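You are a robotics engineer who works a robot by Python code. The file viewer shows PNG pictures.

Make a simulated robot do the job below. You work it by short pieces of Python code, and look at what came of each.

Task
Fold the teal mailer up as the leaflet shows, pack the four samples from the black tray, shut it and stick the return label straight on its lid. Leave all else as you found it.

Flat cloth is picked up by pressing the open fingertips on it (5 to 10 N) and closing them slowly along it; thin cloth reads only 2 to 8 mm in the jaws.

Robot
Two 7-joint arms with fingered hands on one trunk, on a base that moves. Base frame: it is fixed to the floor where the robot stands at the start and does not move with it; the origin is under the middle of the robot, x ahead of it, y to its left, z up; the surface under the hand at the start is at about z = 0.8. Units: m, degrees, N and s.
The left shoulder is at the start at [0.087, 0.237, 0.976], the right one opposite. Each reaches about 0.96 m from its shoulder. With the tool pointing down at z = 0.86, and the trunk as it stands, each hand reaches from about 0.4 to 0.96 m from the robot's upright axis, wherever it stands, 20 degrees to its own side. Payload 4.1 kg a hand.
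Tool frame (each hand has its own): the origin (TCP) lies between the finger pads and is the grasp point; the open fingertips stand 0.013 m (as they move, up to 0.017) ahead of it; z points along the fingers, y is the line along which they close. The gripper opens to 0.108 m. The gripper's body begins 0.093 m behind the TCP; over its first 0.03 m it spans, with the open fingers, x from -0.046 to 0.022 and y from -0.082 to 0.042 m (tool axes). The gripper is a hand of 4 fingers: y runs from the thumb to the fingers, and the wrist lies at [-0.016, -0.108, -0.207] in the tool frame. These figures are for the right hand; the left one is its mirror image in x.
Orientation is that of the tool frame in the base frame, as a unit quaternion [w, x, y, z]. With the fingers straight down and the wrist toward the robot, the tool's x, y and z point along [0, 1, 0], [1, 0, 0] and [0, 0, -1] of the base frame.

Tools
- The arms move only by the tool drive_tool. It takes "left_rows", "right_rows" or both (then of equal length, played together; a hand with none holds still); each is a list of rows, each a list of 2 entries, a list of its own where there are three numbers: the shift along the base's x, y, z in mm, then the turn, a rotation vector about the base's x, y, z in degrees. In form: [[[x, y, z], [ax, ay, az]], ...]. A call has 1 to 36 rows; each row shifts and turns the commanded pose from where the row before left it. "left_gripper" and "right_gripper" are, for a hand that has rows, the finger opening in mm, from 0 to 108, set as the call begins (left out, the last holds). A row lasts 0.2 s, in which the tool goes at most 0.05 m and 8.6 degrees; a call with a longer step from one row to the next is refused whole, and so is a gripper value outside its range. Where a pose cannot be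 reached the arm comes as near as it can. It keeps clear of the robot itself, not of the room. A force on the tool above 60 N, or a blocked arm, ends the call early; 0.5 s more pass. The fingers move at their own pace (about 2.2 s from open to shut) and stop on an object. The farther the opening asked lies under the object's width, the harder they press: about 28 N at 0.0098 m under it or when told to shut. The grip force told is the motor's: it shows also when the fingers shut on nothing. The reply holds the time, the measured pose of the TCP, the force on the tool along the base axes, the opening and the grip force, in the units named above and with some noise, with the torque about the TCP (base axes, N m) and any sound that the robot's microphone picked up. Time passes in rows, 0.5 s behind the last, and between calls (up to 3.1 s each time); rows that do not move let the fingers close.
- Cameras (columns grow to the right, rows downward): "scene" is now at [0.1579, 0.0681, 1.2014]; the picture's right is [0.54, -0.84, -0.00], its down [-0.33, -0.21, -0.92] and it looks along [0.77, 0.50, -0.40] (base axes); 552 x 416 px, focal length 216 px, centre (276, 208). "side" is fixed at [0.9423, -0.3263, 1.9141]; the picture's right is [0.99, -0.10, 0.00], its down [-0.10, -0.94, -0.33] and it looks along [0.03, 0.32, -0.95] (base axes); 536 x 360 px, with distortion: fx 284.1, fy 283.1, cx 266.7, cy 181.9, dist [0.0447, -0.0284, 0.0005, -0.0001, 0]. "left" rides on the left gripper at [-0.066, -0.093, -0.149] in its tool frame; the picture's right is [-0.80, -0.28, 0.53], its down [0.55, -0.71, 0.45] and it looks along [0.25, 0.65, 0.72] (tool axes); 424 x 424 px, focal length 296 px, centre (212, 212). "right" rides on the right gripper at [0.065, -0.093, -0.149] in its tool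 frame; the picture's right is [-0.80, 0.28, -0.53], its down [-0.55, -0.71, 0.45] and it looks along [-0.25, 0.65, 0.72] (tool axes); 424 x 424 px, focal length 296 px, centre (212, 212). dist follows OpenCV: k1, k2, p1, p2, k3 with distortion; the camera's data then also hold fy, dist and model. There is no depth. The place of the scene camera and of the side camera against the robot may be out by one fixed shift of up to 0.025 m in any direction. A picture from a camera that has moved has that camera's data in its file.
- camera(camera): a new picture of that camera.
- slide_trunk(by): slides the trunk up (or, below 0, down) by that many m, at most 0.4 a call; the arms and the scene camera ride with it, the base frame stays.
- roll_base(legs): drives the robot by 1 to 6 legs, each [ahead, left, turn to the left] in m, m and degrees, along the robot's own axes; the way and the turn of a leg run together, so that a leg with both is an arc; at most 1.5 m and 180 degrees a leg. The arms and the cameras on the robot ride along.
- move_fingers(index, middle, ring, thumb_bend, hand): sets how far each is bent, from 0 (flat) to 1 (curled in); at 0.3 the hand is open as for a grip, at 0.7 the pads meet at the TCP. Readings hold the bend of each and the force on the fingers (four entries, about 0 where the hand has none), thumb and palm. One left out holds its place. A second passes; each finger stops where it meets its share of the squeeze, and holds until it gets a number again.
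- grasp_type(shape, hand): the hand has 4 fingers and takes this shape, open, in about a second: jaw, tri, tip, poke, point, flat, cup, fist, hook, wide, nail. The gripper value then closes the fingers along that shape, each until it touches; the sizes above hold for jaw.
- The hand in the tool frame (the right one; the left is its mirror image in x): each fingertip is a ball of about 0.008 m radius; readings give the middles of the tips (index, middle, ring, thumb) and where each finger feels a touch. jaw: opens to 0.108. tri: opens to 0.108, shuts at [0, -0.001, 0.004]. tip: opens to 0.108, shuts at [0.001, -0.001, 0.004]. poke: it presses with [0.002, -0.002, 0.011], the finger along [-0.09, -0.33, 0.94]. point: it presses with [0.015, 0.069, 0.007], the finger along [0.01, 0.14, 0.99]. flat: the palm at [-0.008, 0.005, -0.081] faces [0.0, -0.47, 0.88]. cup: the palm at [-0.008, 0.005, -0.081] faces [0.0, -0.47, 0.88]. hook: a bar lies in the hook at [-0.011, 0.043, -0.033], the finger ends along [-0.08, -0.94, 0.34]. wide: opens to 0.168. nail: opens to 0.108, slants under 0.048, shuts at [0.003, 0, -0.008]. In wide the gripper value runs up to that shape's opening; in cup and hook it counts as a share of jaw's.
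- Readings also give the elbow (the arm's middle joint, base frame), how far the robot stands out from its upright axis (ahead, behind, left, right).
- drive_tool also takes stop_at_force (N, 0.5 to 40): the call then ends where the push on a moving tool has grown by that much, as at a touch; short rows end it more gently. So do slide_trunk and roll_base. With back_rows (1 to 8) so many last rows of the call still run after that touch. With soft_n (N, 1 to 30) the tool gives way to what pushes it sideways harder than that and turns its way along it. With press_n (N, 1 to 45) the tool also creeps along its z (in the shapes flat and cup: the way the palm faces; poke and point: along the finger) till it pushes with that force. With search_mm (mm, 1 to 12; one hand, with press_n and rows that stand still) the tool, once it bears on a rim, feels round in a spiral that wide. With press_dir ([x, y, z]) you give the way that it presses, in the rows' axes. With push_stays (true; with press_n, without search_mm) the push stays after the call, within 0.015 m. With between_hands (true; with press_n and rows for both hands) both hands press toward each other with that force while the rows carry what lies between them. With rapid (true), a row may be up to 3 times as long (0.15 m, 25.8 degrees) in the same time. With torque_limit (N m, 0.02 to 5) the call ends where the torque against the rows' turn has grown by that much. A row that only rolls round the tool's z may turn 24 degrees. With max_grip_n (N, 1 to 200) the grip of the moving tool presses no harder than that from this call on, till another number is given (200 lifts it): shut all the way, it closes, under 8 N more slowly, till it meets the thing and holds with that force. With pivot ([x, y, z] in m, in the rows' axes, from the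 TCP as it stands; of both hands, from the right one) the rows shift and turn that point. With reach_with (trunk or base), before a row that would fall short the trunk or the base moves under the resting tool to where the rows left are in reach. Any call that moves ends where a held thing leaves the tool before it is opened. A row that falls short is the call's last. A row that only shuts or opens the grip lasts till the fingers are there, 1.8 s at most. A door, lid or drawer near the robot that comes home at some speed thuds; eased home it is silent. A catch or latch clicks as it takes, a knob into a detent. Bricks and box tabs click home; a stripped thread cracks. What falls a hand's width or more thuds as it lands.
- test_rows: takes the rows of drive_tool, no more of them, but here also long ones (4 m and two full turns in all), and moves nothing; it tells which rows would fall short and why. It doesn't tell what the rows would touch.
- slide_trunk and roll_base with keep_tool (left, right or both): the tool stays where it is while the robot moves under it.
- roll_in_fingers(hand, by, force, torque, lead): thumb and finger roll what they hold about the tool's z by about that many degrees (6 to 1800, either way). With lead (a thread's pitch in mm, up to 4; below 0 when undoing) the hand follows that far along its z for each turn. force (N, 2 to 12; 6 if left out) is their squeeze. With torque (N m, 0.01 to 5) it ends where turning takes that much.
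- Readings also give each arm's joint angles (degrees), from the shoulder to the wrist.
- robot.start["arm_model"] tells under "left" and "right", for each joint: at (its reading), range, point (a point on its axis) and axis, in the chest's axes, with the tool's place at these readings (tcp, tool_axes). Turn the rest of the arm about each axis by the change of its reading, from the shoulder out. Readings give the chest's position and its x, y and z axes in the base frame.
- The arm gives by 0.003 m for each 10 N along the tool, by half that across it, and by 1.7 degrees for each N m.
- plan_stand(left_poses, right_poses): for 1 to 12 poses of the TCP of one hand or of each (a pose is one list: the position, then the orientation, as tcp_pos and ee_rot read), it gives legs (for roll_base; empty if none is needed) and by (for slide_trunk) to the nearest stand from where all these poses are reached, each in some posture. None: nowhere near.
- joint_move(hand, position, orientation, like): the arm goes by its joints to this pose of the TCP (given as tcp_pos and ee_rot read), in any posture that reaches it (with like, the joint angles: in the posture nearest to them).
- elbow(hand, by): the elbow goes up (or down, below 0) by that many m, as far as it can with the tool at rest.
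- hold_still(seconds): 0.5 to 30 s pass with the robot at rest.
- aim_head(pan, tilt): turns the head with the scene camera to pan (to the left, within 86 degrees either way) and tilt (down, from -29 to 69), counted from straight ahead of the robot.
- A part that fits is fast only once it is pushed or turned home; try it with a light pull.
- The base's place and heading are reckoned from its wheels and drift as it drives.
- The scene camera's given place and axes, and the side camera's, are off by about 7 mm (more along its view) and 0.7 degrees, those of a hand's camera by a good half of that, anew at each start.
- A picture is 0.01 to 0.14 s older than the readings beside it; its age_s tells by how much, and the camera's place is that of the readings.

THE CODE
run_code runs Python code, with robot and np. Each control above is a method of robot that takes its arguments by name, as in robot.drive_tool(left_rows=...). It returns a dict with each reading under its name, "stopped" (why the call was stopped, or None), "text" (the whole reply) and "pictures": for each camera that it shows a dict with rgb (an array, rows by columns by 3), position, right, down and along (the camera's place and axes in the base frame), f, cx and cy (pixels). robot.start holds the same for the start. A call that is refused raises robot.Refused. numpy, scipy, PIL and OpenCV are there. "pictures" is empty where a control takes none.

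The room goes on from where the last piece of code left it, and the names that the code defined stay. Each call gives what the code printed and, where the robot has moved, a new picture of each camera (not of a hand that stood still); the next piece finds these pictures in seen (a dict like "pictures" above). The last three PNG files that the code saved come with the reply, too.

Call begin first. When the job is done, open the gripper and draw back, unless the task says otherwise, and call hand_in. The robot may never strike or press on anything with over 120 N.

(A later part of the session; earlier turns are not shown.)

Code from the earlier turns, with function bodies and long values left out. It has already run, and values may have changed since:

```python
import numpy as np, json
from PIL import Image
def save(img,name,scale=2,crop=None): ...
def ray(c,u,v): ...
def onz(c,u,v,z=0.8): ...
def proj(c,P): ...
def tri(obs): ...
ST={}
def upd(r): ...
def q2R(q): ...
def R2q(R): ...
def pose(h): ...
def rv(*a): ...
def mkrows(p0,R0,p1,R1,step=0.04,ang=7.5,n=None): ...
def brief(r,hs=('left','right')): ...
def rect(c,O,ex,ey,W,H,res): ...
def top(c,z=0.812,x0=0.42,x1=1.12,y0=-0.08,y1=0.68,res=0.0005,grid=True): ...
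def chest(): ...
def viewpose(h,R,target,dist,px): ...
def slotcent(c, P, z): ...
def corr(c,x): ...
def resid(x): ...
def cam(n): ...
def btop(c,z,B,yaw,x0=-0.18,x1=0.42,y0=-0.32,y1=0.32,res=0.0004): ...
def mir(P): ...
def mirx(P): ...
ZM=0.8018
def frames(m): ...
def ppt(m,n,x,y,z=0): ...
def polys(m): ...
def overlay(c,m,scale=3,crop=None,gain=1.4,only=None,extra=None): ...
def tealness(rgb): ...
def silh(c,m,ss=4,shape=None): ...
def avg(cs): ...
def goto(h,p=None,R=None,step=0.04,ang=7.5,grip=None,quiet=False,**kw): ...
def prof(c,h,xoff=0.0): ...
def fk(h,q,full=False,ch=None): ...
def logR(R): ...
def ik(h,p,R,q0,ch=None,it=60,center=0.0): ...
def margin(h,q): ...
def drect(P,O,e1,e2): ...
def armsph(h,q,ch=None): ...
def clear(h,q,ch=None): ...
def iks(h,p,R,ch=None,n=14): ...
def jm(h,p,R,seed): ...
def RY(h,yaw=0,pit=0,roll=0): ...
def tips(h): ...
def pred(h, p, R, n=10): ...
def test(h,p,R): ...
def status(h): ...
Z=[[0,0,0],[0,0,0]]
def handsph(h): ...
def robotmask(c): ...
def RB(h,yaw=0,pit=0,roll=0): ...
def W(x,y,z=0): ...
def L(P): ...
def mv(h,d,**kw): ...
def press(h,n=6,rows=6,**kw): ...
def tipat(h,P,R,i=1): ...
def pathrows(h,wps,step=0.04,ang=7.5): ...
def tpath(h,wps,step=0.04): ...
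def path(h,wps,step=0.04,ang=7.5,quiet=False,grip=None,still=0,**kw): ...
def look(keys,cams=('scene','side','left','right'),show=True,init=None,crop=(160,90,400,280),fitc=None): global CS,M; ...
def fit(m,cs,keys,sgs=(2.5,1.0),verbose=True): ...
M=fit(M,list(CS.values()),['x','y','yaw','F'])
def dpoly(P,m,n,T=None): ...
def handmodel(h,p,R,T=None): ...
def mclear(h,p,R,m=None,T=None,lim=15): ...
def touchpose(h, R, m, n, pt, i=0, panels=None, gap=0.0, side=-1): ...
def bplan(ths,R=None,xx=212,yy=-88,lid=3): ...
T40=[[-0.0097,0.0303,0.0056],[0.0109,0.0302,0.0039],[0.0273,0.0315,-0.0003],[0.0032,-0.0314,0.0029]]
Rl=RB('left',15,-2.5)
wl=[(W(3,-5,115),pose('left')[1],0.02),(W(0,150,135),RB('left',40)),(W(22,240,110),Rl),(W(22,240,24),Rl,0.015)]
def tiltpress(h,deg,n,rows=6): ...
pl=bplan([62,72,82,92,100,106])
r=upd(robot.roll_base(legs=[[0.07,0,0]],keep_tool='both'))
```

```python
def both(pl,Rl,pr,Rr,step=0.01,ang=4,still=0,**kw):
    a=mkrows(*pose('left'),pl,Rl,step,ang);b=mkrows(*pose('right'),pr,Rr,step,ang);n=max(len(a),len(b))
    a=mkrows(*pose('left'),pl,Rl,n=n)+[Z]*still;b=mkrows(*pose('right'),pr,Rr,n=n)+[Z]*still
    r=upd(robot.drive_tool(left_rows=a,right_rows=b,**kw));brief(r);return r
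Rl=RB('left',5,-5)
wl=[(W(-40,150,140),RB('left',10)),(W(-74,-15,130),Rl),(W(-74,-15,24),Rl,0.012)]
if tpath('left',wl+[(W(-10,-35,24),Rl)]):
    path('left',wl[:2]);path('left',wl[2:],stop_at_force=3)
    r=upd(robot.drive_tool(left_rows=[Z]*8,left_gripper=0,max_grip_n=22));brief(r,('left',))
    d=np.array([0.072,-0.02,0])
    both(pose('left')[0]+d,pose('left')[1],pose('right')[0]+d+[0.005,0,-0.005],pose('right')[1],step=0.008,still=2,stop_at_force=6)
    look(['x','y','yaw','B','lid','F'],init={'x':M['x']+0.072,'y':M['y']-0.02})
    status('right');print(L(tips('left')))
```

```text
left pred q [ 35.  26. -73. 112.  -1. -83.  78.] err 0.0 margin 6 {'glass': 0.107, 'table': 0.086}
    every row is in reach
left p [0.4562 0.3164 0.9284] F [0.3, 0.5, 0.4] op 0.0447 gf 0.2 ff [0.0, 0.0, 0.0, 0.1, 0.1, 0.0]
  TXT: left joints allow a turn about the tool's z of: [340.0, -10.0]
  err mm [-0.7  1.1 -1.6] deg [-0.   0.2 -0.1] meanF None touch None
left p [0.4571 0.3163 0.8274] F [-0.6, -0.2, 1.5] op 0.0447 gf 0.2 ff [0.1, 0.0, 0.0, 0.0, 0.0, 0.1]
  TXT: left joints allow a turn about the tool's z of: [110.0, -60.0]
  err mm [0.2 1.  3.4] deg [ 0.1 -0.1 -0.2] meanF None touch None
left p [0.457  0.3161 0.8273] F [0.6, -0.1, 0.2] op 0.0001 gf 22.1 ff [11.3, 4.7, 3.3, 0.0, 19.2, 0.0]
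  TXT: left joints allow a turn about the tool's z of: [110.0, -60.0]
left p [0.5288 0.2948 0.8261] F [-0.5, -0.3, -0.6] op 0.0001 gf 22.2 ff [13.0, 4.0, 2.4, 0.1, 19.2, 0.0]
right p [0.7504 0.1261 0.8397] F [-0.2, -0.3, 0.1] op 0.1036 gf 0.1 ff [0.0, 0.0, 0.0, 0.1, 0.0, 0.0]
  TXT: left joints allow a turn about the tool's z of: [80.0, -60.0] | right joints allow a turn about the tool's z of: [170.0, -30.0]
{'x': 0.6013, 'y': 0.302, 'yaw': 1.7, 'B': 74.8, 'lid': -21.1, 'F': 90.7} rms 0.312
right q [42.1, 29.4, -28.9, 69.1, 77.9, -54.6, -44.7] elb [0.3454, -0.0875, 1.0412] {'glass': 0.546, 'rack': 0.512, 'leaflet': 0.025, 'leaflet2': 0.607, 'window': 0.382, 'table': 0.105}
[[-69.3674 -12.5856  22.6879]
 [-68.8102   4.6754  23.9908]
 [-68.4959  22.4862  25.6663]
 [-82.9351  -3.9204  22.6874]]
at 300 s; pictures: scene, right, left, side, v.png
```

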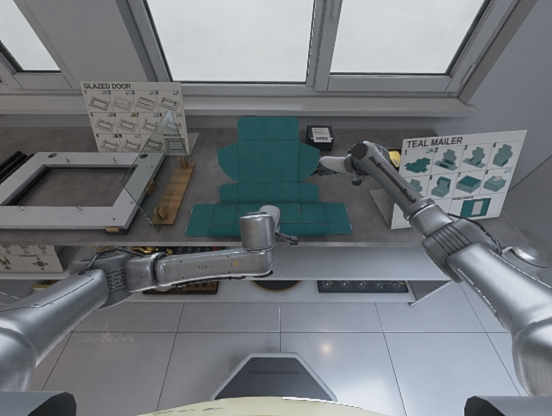

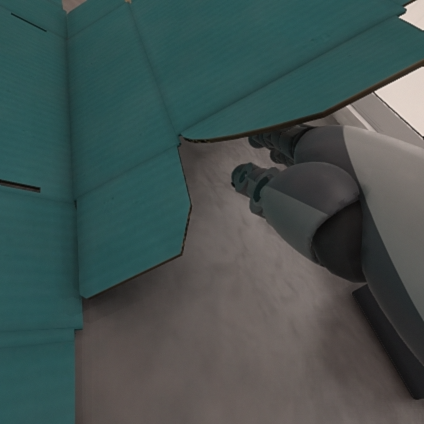

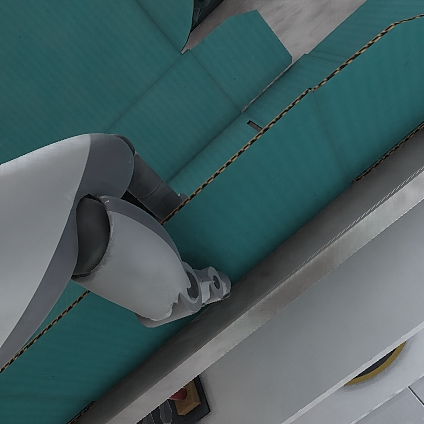

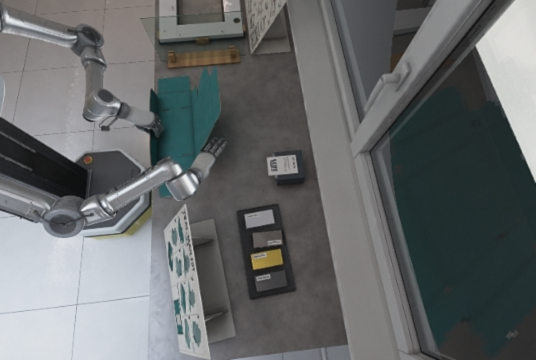

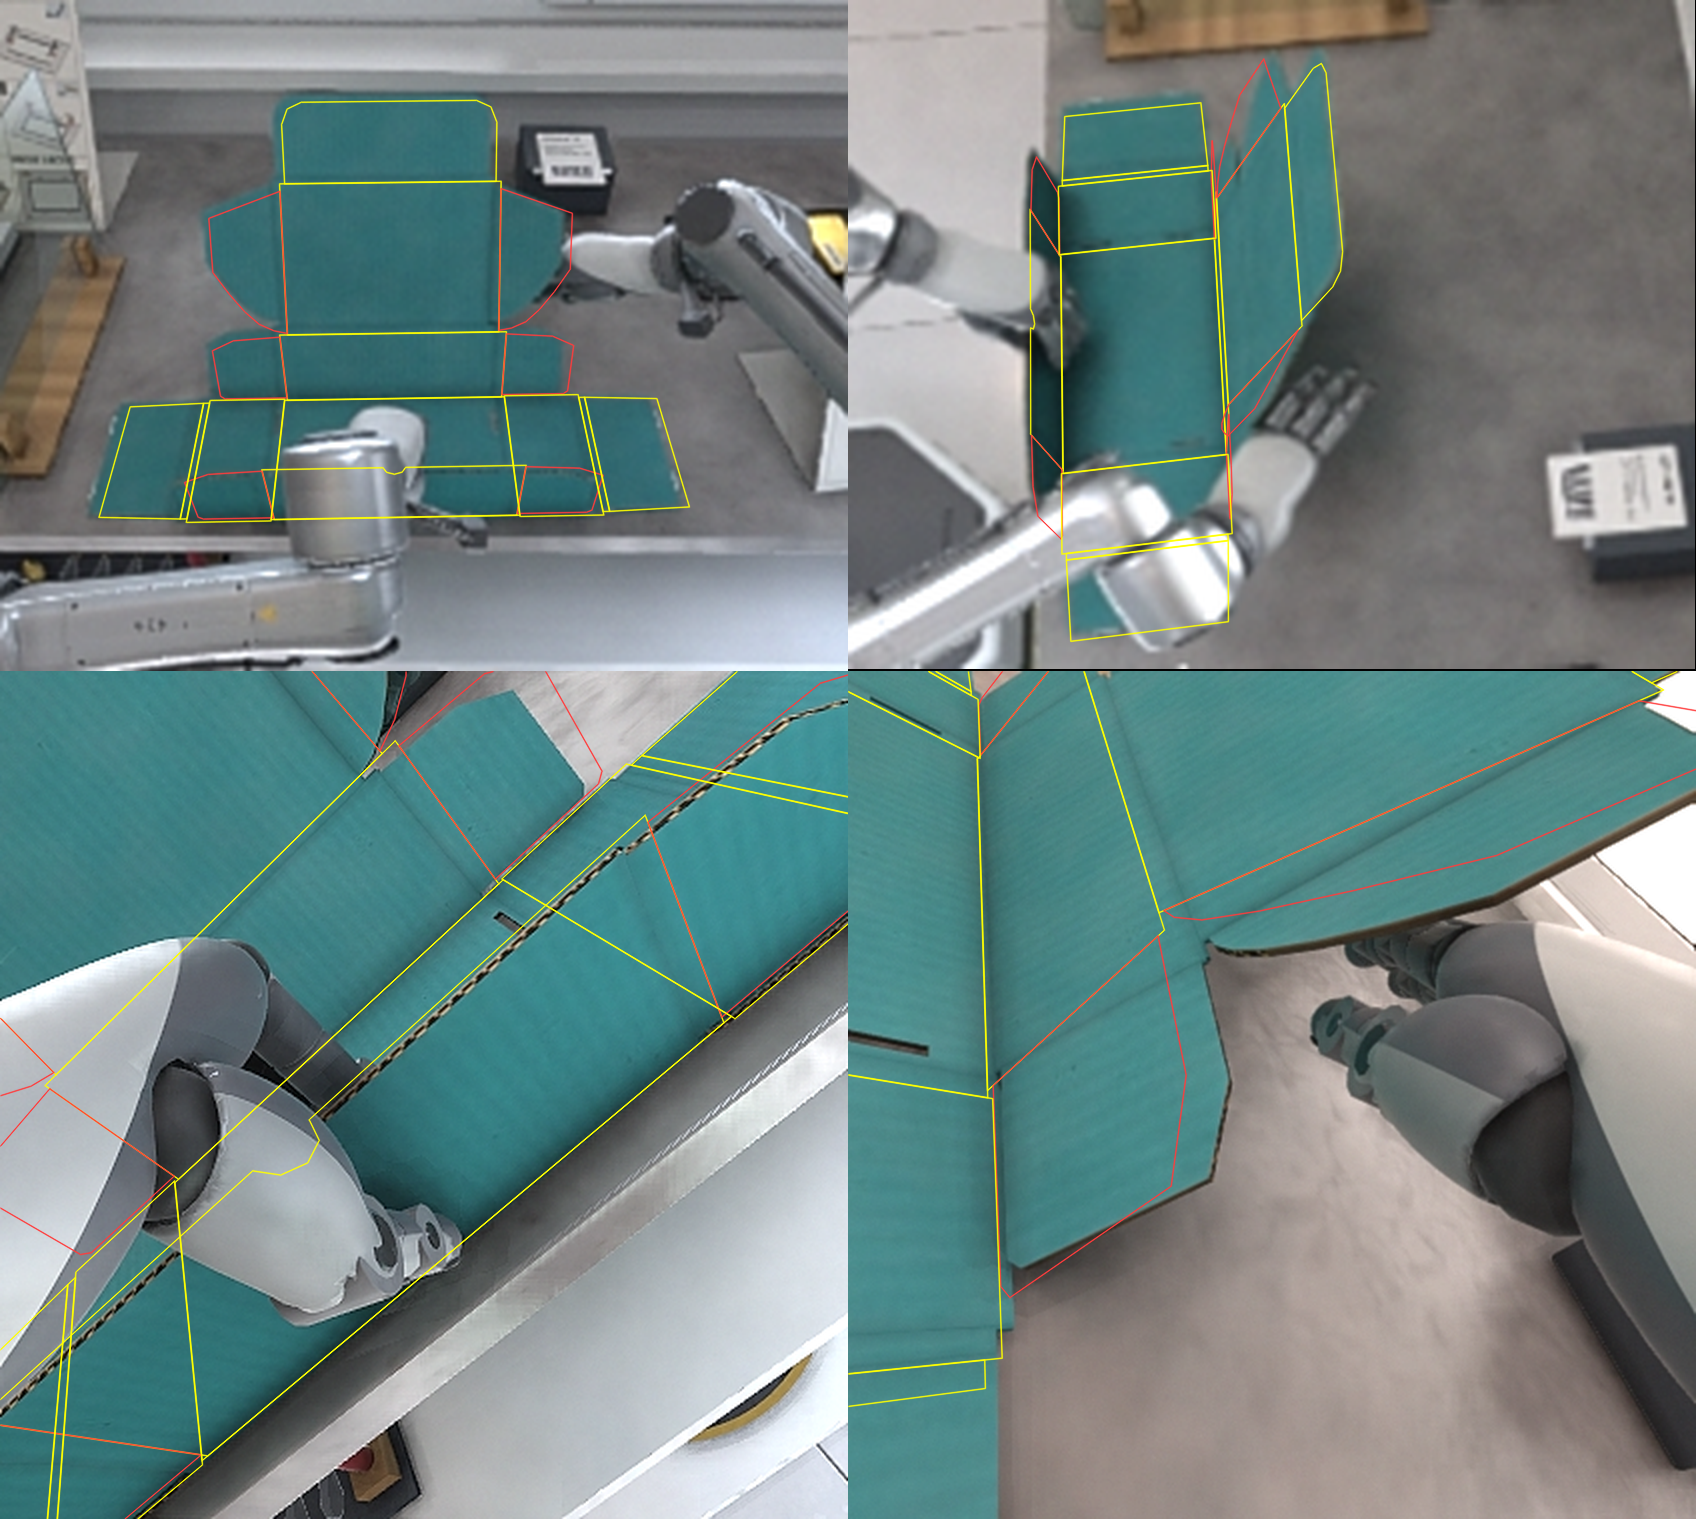

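```python
def look(keys,cams=('scene','side','left','right'),show=True,init=None,crop=(150,90,410,290),fitc=None,new=True):
    global M,CS
    if new:CS={n:cam(n) for n in cams}
    if init:M.update(init)
    if keys:
        M=fit(M,[CS[n] for n in ('scene','side') if n in CS],keys,sgs=(3.0,1.5),verbose=False)
        M=fit(M,[CS[n] for n in (fitc or cams)],keys,sgs=(2.0,1.0))
    if show:
        a=[overlay(CS[n],M,2) for n in cams if n in('left','right')]
        b=[]
        if 'scene' in CS:b.append(overlay(CS['scene'],M,848/(crop[2]-crop[0]),crop))
        if 'side' in CS:b.append(overlay(CS['side'],M,848/190,(110,55,300,205)))
        def hs(l):
            H=max(x.shape[0] for x in l);im=np.zeros((H,1696,3),np.uint8)
            for i,x in enumerate(l):im[:x.shape[0],848*i:848*i+min(848,x.shape[1])]=x[:,:848]
            return im
        Image.fromarray(np.vstack([hs(l) for l in(b,a) if l])).save('v.png')
r=upd(robot.drive_tool(left_rows=[Z]*6,left_gripper=56))
look(['x','y','yaw','B'],init={'y':0.313,'B':62,'lid':0,'wR':20,'F':90},show=False)
Rl=RB('left',0,-3)
path('left',[(W(-77,-15,24),Rl),(W(-77,-15,16),Rl,0.003)],step=0.005,stop_at_force=6);print(L(tips('left')),tips('left')[3])
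press('left',22,rows=8);print(ST['left_touch'])
look(['x','y','yaw','B','lid'])
for th in(100,115,126):print(th,mclear('left',*pose('left'),m=dict(M,B=th,lid=4),lim=30))
```

```text
{'x': 0.601, 'y': 0.3078, 'yaw': 1.5, 'B': 59.7} rms 0.213
left p [0.5242 0.2923 0.8159] F [0.8, 0.2, 0.5] op 0.0553 gf 0.0 ff [0.1, 0.0, 0.0, 0.1, 0.1, 0.0]
  TXT: left joints allow a turn about the tool's z of: [90.0, -50.0]
  err mm [-0.2  1.6 -0.1] deg [-0.1 -0.2  0.4] meanF None touch None
[[ -42.6535  -21.3926   14.0143]
 [ -40.4628   -2.9776   13.6984]
 [ -41.2289   14.9277   18.0276]
 [-112.4595   -9.4848   10.6398]] [0.4888 0.2953 0.8106]
left p [0.5254 0.2901 0.8125] F [-3.8, 3.2, 21.9] op 0.0559 gf 0.0 ff [6.5, 15.4, 0.0, 0.0, 0.0, 0.0]
  TXT: left joints allow a turn about the tool's z of: [90.0, -50.0]
[[-0.0128, 0.0364, 0.0131], [0.0127, 0.032, 0.0119], None, None]
{'x': 0.6025, 'y': 0.3094, 'yaw': 1.5, 'B': 59.5, 'lid': 0.6} rms 0.161
100 {'base': ('Mt', 0), 'F': ('pa', 10), 'table': ('Mt', 4)}
115 {'base': ('Mt', 0), 'F': ('pa', 10), 'table': ('Mt', 4)}
126 {'base': ('Mt', 0), 'F': ('pa', 10), 'lid': ('pa', 23), 'table': ('Mt', 4)}
at 307 s; pictures: scene, left, side, v.png
```

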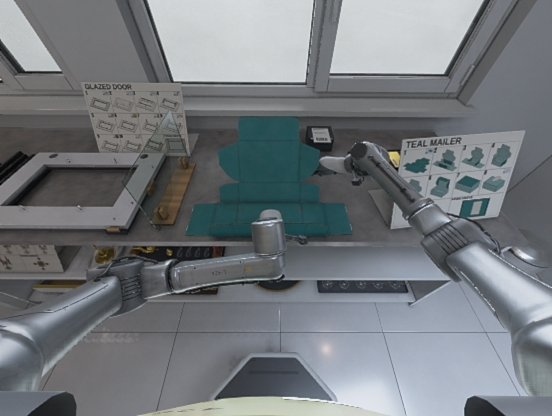

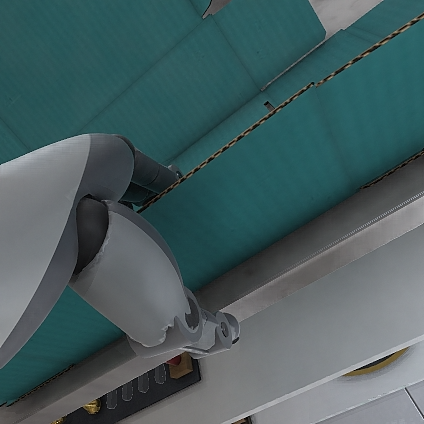

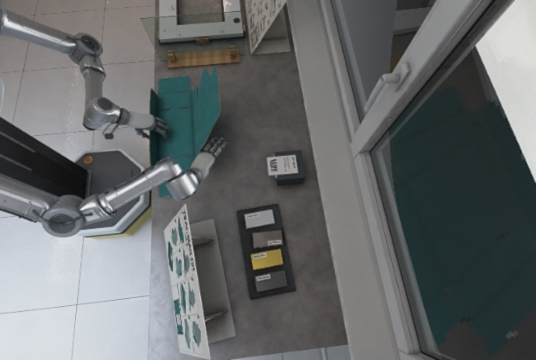

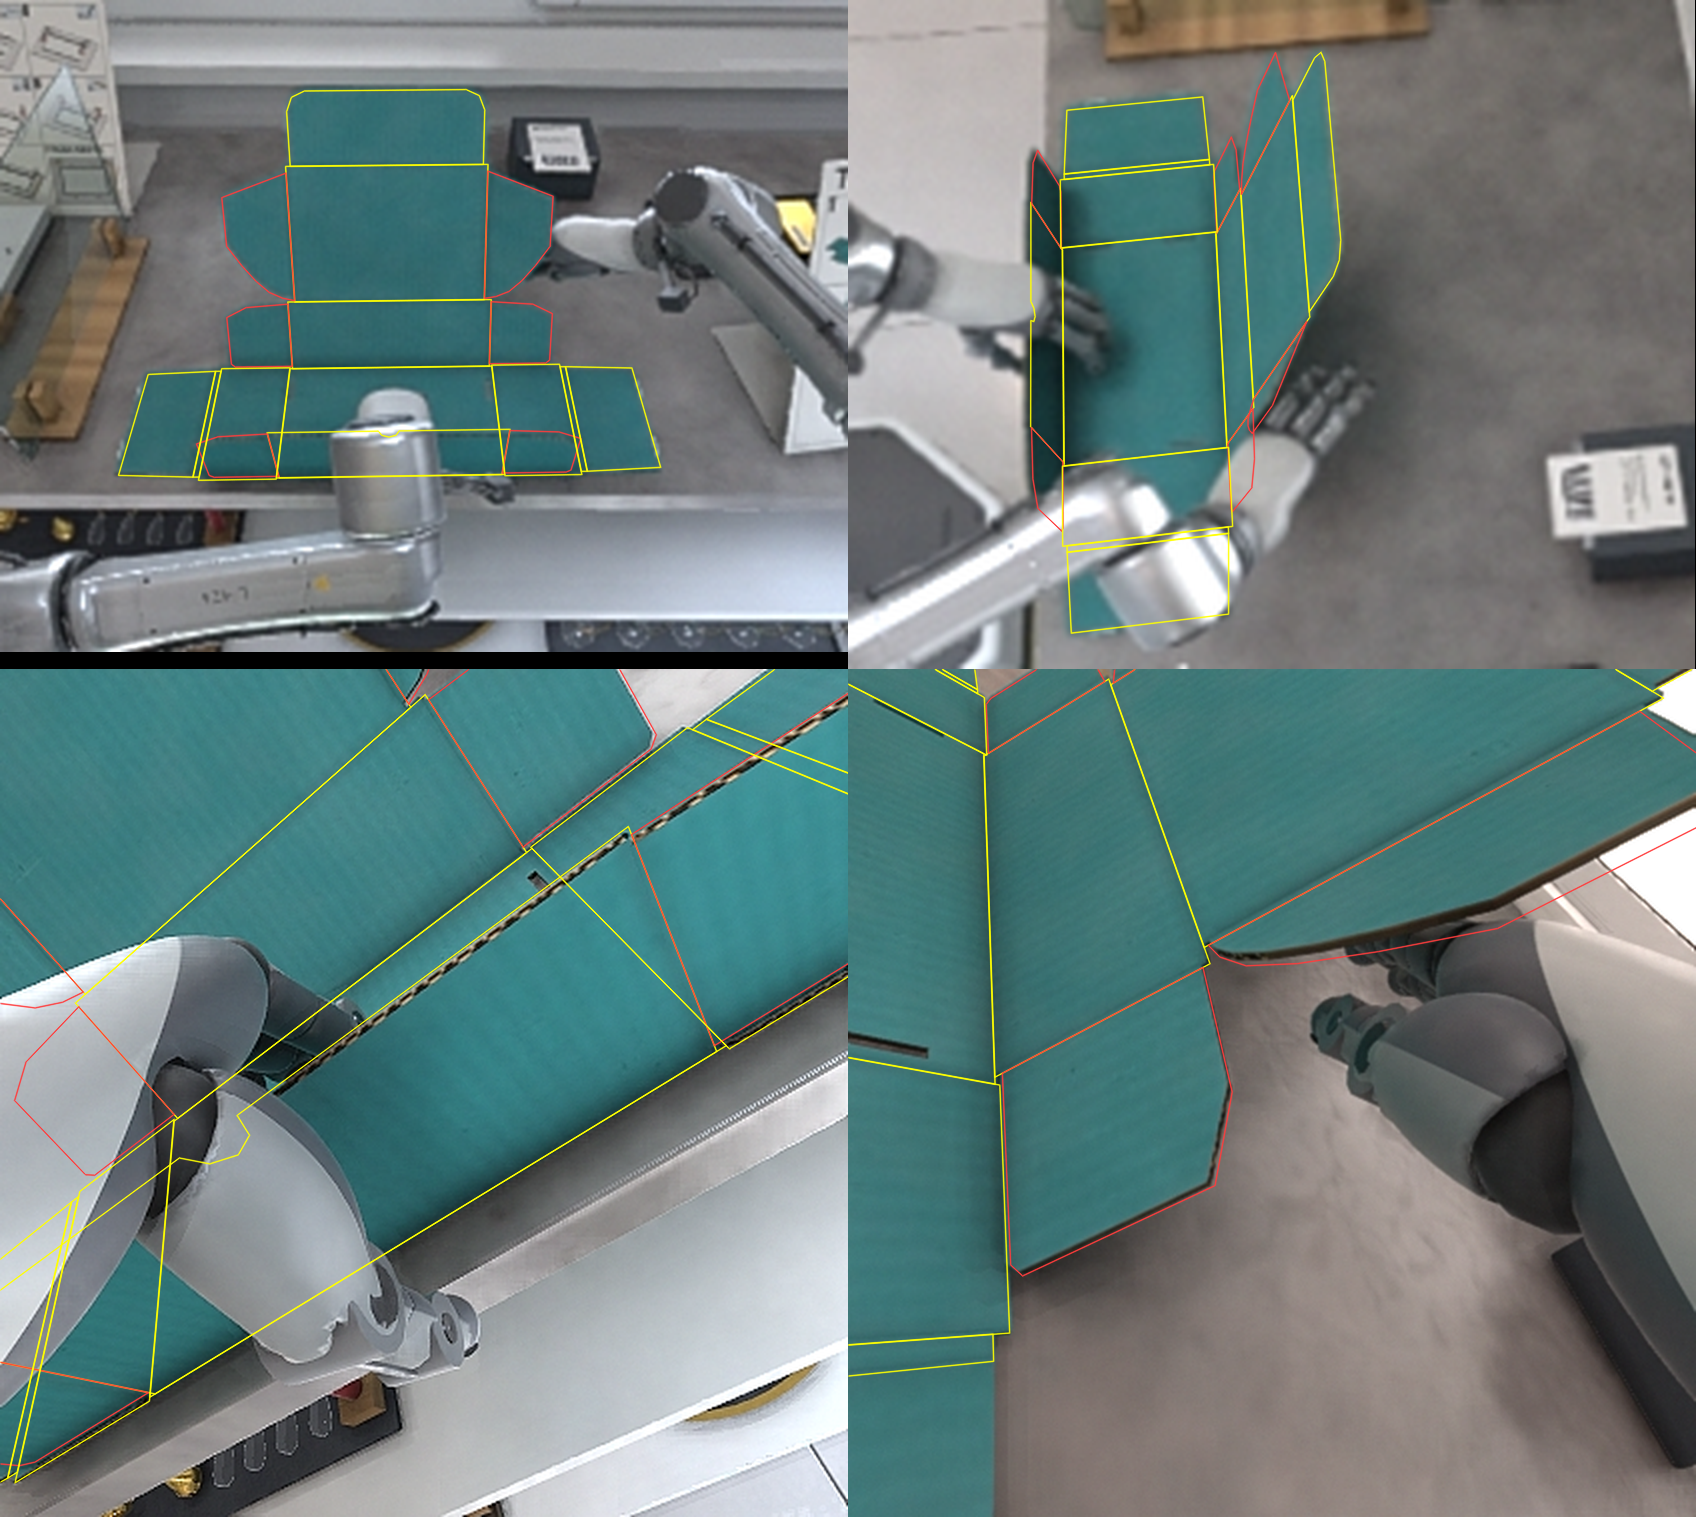

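```python
Rw=RB('right',56,-15)
pl=bplan([62,72,82,92,100,108,114,118])
print(mclear('right',*pl[-1],m=dict(M,B=118,lid=3,wR=40),lim=25))
if tpath('right',pl):
    path('right',pl,step=0.006,ang=2,still=3,stop_at_force=6)
    look(['x','y','yaw','B','lid'],init={'B':118,'wR':38})
    print(mclear('right',*pose('right'),lim=20),mclear('left',*pose('left'),lim=30))
```

```text
{'lid': ('It', 0), 'wR': ('Td', -10)}
right pred q [ 20.  39. -29. 112.  59. -55. -16.] err 0.0002 margin 32 {'leaflet': 0.043, 'table': 0.115}
    every row is in reach
right p [0.5836 0.1338 0.874 ] F [1.2, -0.8, -0.1] op 0.1036 gf 0.0 ff [0.0, 0.0, 0.0, 0.0, 1.7, 0.1]
  TXT: right joints allow a turn about the tool's z of: [100.0, -260.0]
  err mm [-1.4 -2.5  2.2] deg [ 0.1 -0.1 -0.2] meanF [1.28, -1.16, 0.76] touch [None, None, None, [0.0192, 0.0538, -0.0184]]
{'x': 0.6029, 'y': 0.3113, 'yaw': 1.3, 'B': 122.6, 'lid': 9.6} rms 0.142
{'lid': ('Tt', 14), 'wR': ('Tt', 4)} {'base': ('It', 1), 'F': ('pa', 10), 'lid': ('pa', 25), 'table': ('It', 4)}
at 315 s; pictures: scene, right, side, v.png
```

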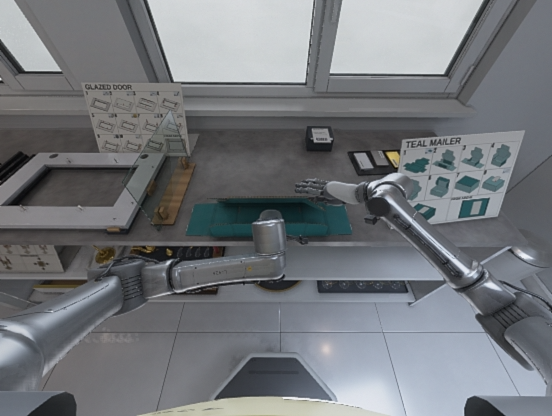

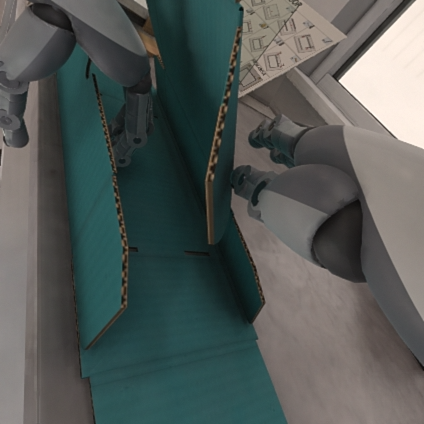

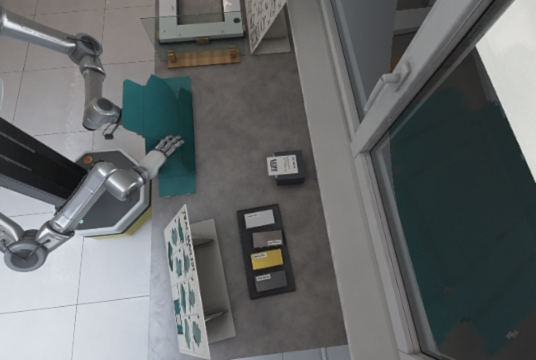

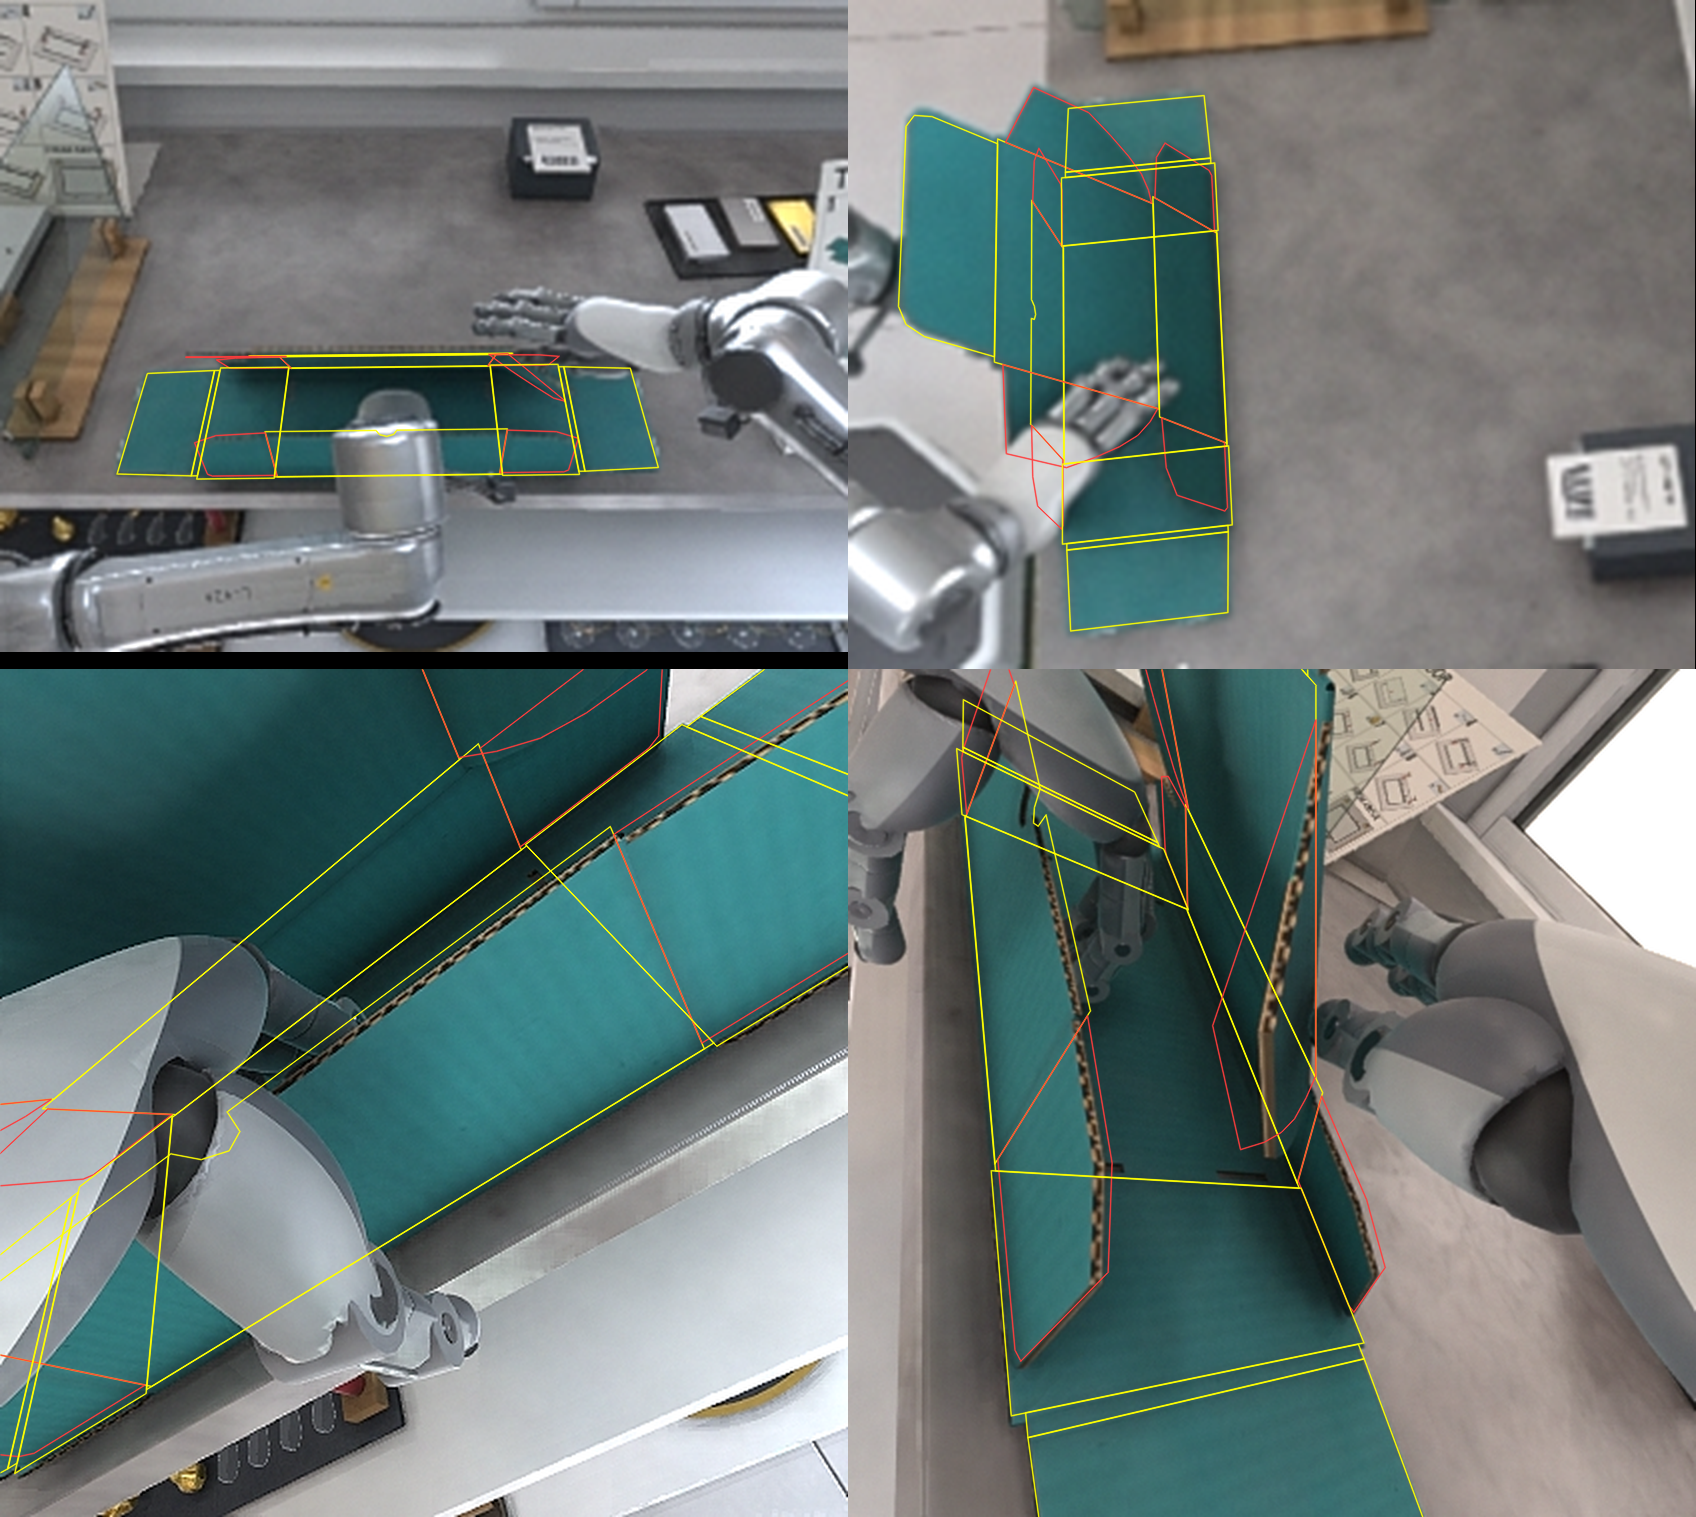

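```python
path('right',bplan([108,98,88,78]),step=0.008,ang=2,still=2,stop_at_force=6)
look(['x','y','yaw','B','lid','F'],init={'B':92,'wR':20,'lid':0})
```

```text
right p [0.7008 0.1397 0.875 ] F [-0.2, 0.0, 0.0] op 0.1036 gf 0.1 ff [0.0, 0.0, 0.0, 0.0, 0.1, 0.2]
  TXT: right joints allow a turn about the tool's z of: [130.0, -150.0]
  err mm [ 1.4 -1.1 -1.8] deg [-0.1 -0.   0.6] meanF [0.26, 0.0, -0.14] touch None
{'x': 0.6023, 'y': 0.309, 'yaw': 1.4, 'B': 86.5, 'lid': 3.4, 'F': 89.5} rms 0.134
at 322 s; pictures: scene, right, side, v.png
```

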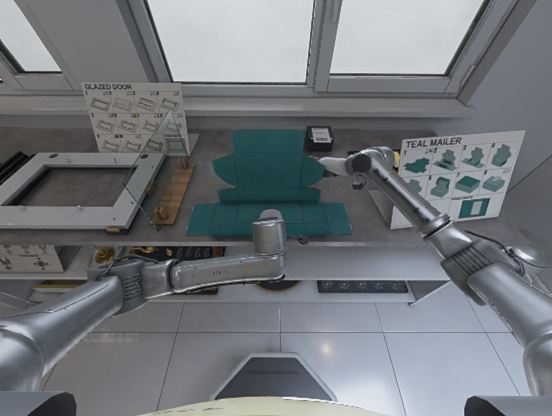

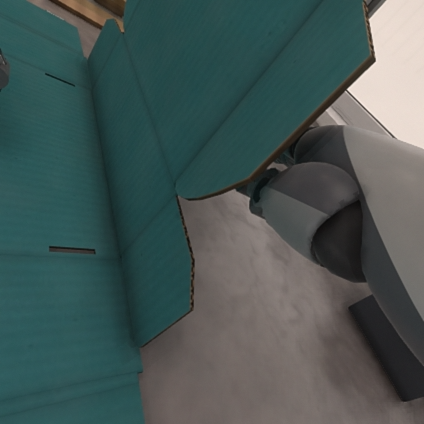

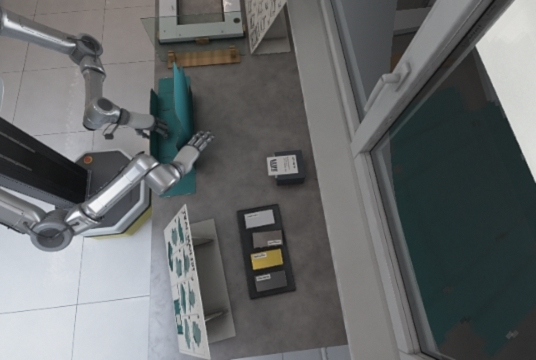

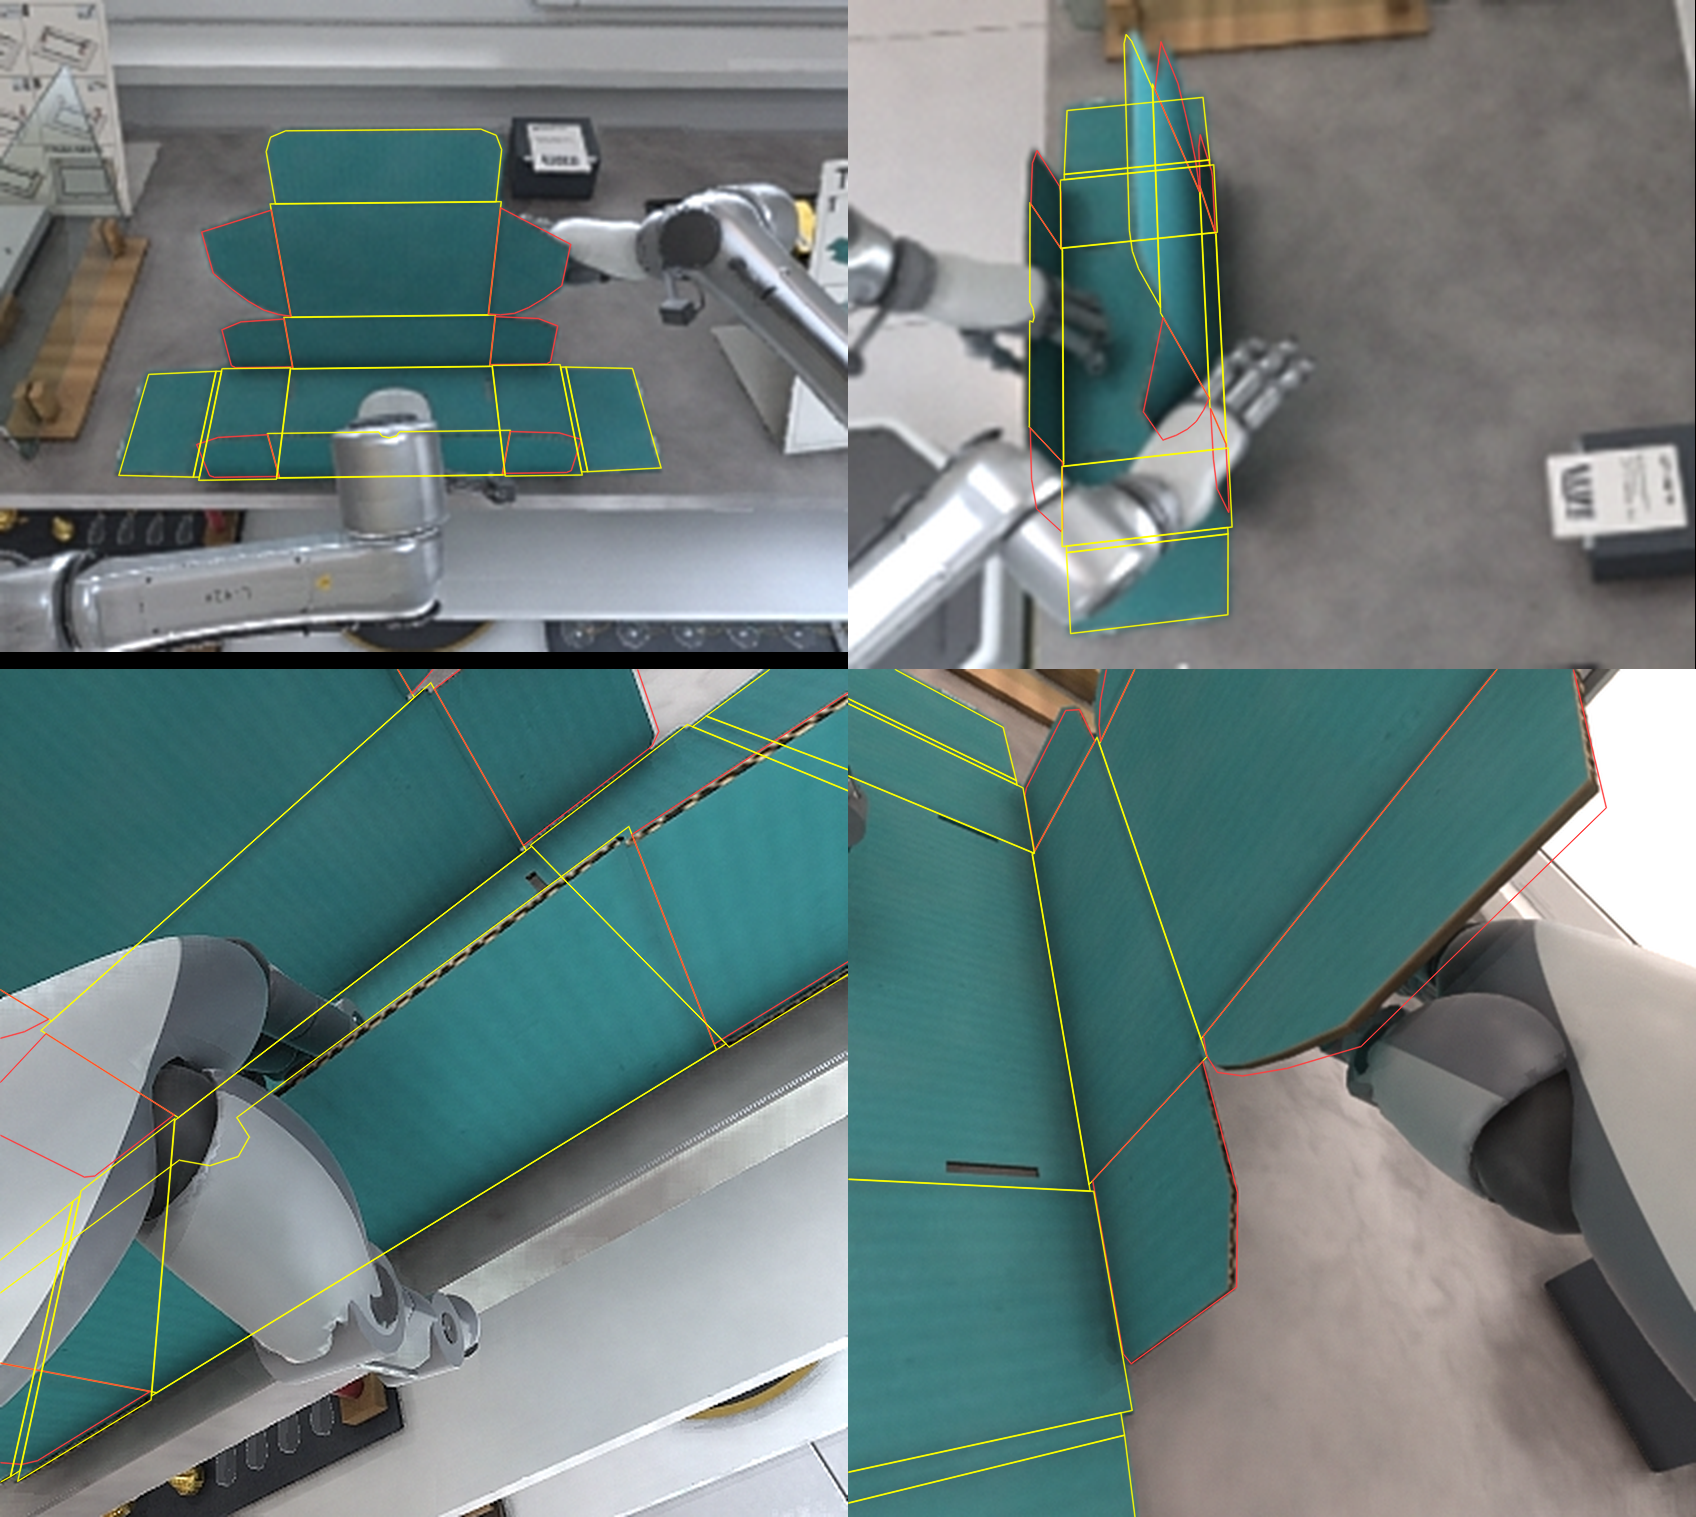

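```python
path('right',bplan([92,100,108,114,118,120.5]),step=0.005,ang=2,still=2,stop_at_force=6)
path('right',bplan([108,98,88,78,72]),step=0.008,ang=2,still=2,stop_at_force=6);status('right')
look(['x','y','yaw','B','lid','F'],init={'wR':24})
```

```text
right p [0.5796 0.1398 0.8698] F [1.7, -0.7, 0.9] op 0.1036 gf 0.1 ff [0.0, 0.1, 0.0, 0.0, 1.4, 0.0]
  TXT: right joints allow a turn about the tool's z of: [100.0, -260.0]
  err mm [0.2 4.1 0.6] deg [ 0.2 -0.1 -0.2] meanF [1.11, -0.83, 0.59] touch [None, None, None, [0.0178, 0.0537, -0.0199]]
right p [0.7146 0.1376 0.8687] F [0.7, 1.1, -0.6] op 0.1036 gf 0.1 ff [0.0, 0.1, 0.0, 0.1, 0.1, 0.1]
  TXT: right joints allow a turn about the tool's z of: [200.0, -70.0]
  err mm [-0.3 -1.6 -0.7] deg [ 0.1 -0.1 -0.1] meanF [0.26, -0.06, 0.08] touch None
right q [36.9, 33.0, -30.1, 84.5, 70.2, -53.6, -30.1] elb [0.319, -0.1144, 1.0268] {'glass': 0.537, 'rack': 0.51, 'leaflet': 0.051, 'leaflet2': 0.619, 'window': 0.419, 'table': 0.134}
{'x': 0.6021, 'y': 0.3112, 'yaw': 1.6, 'B': 98.1, 'lid': 2.3, 'F': 89.8} rms 0.177
at 334 s; pictures: scene, right, side, v.png
```

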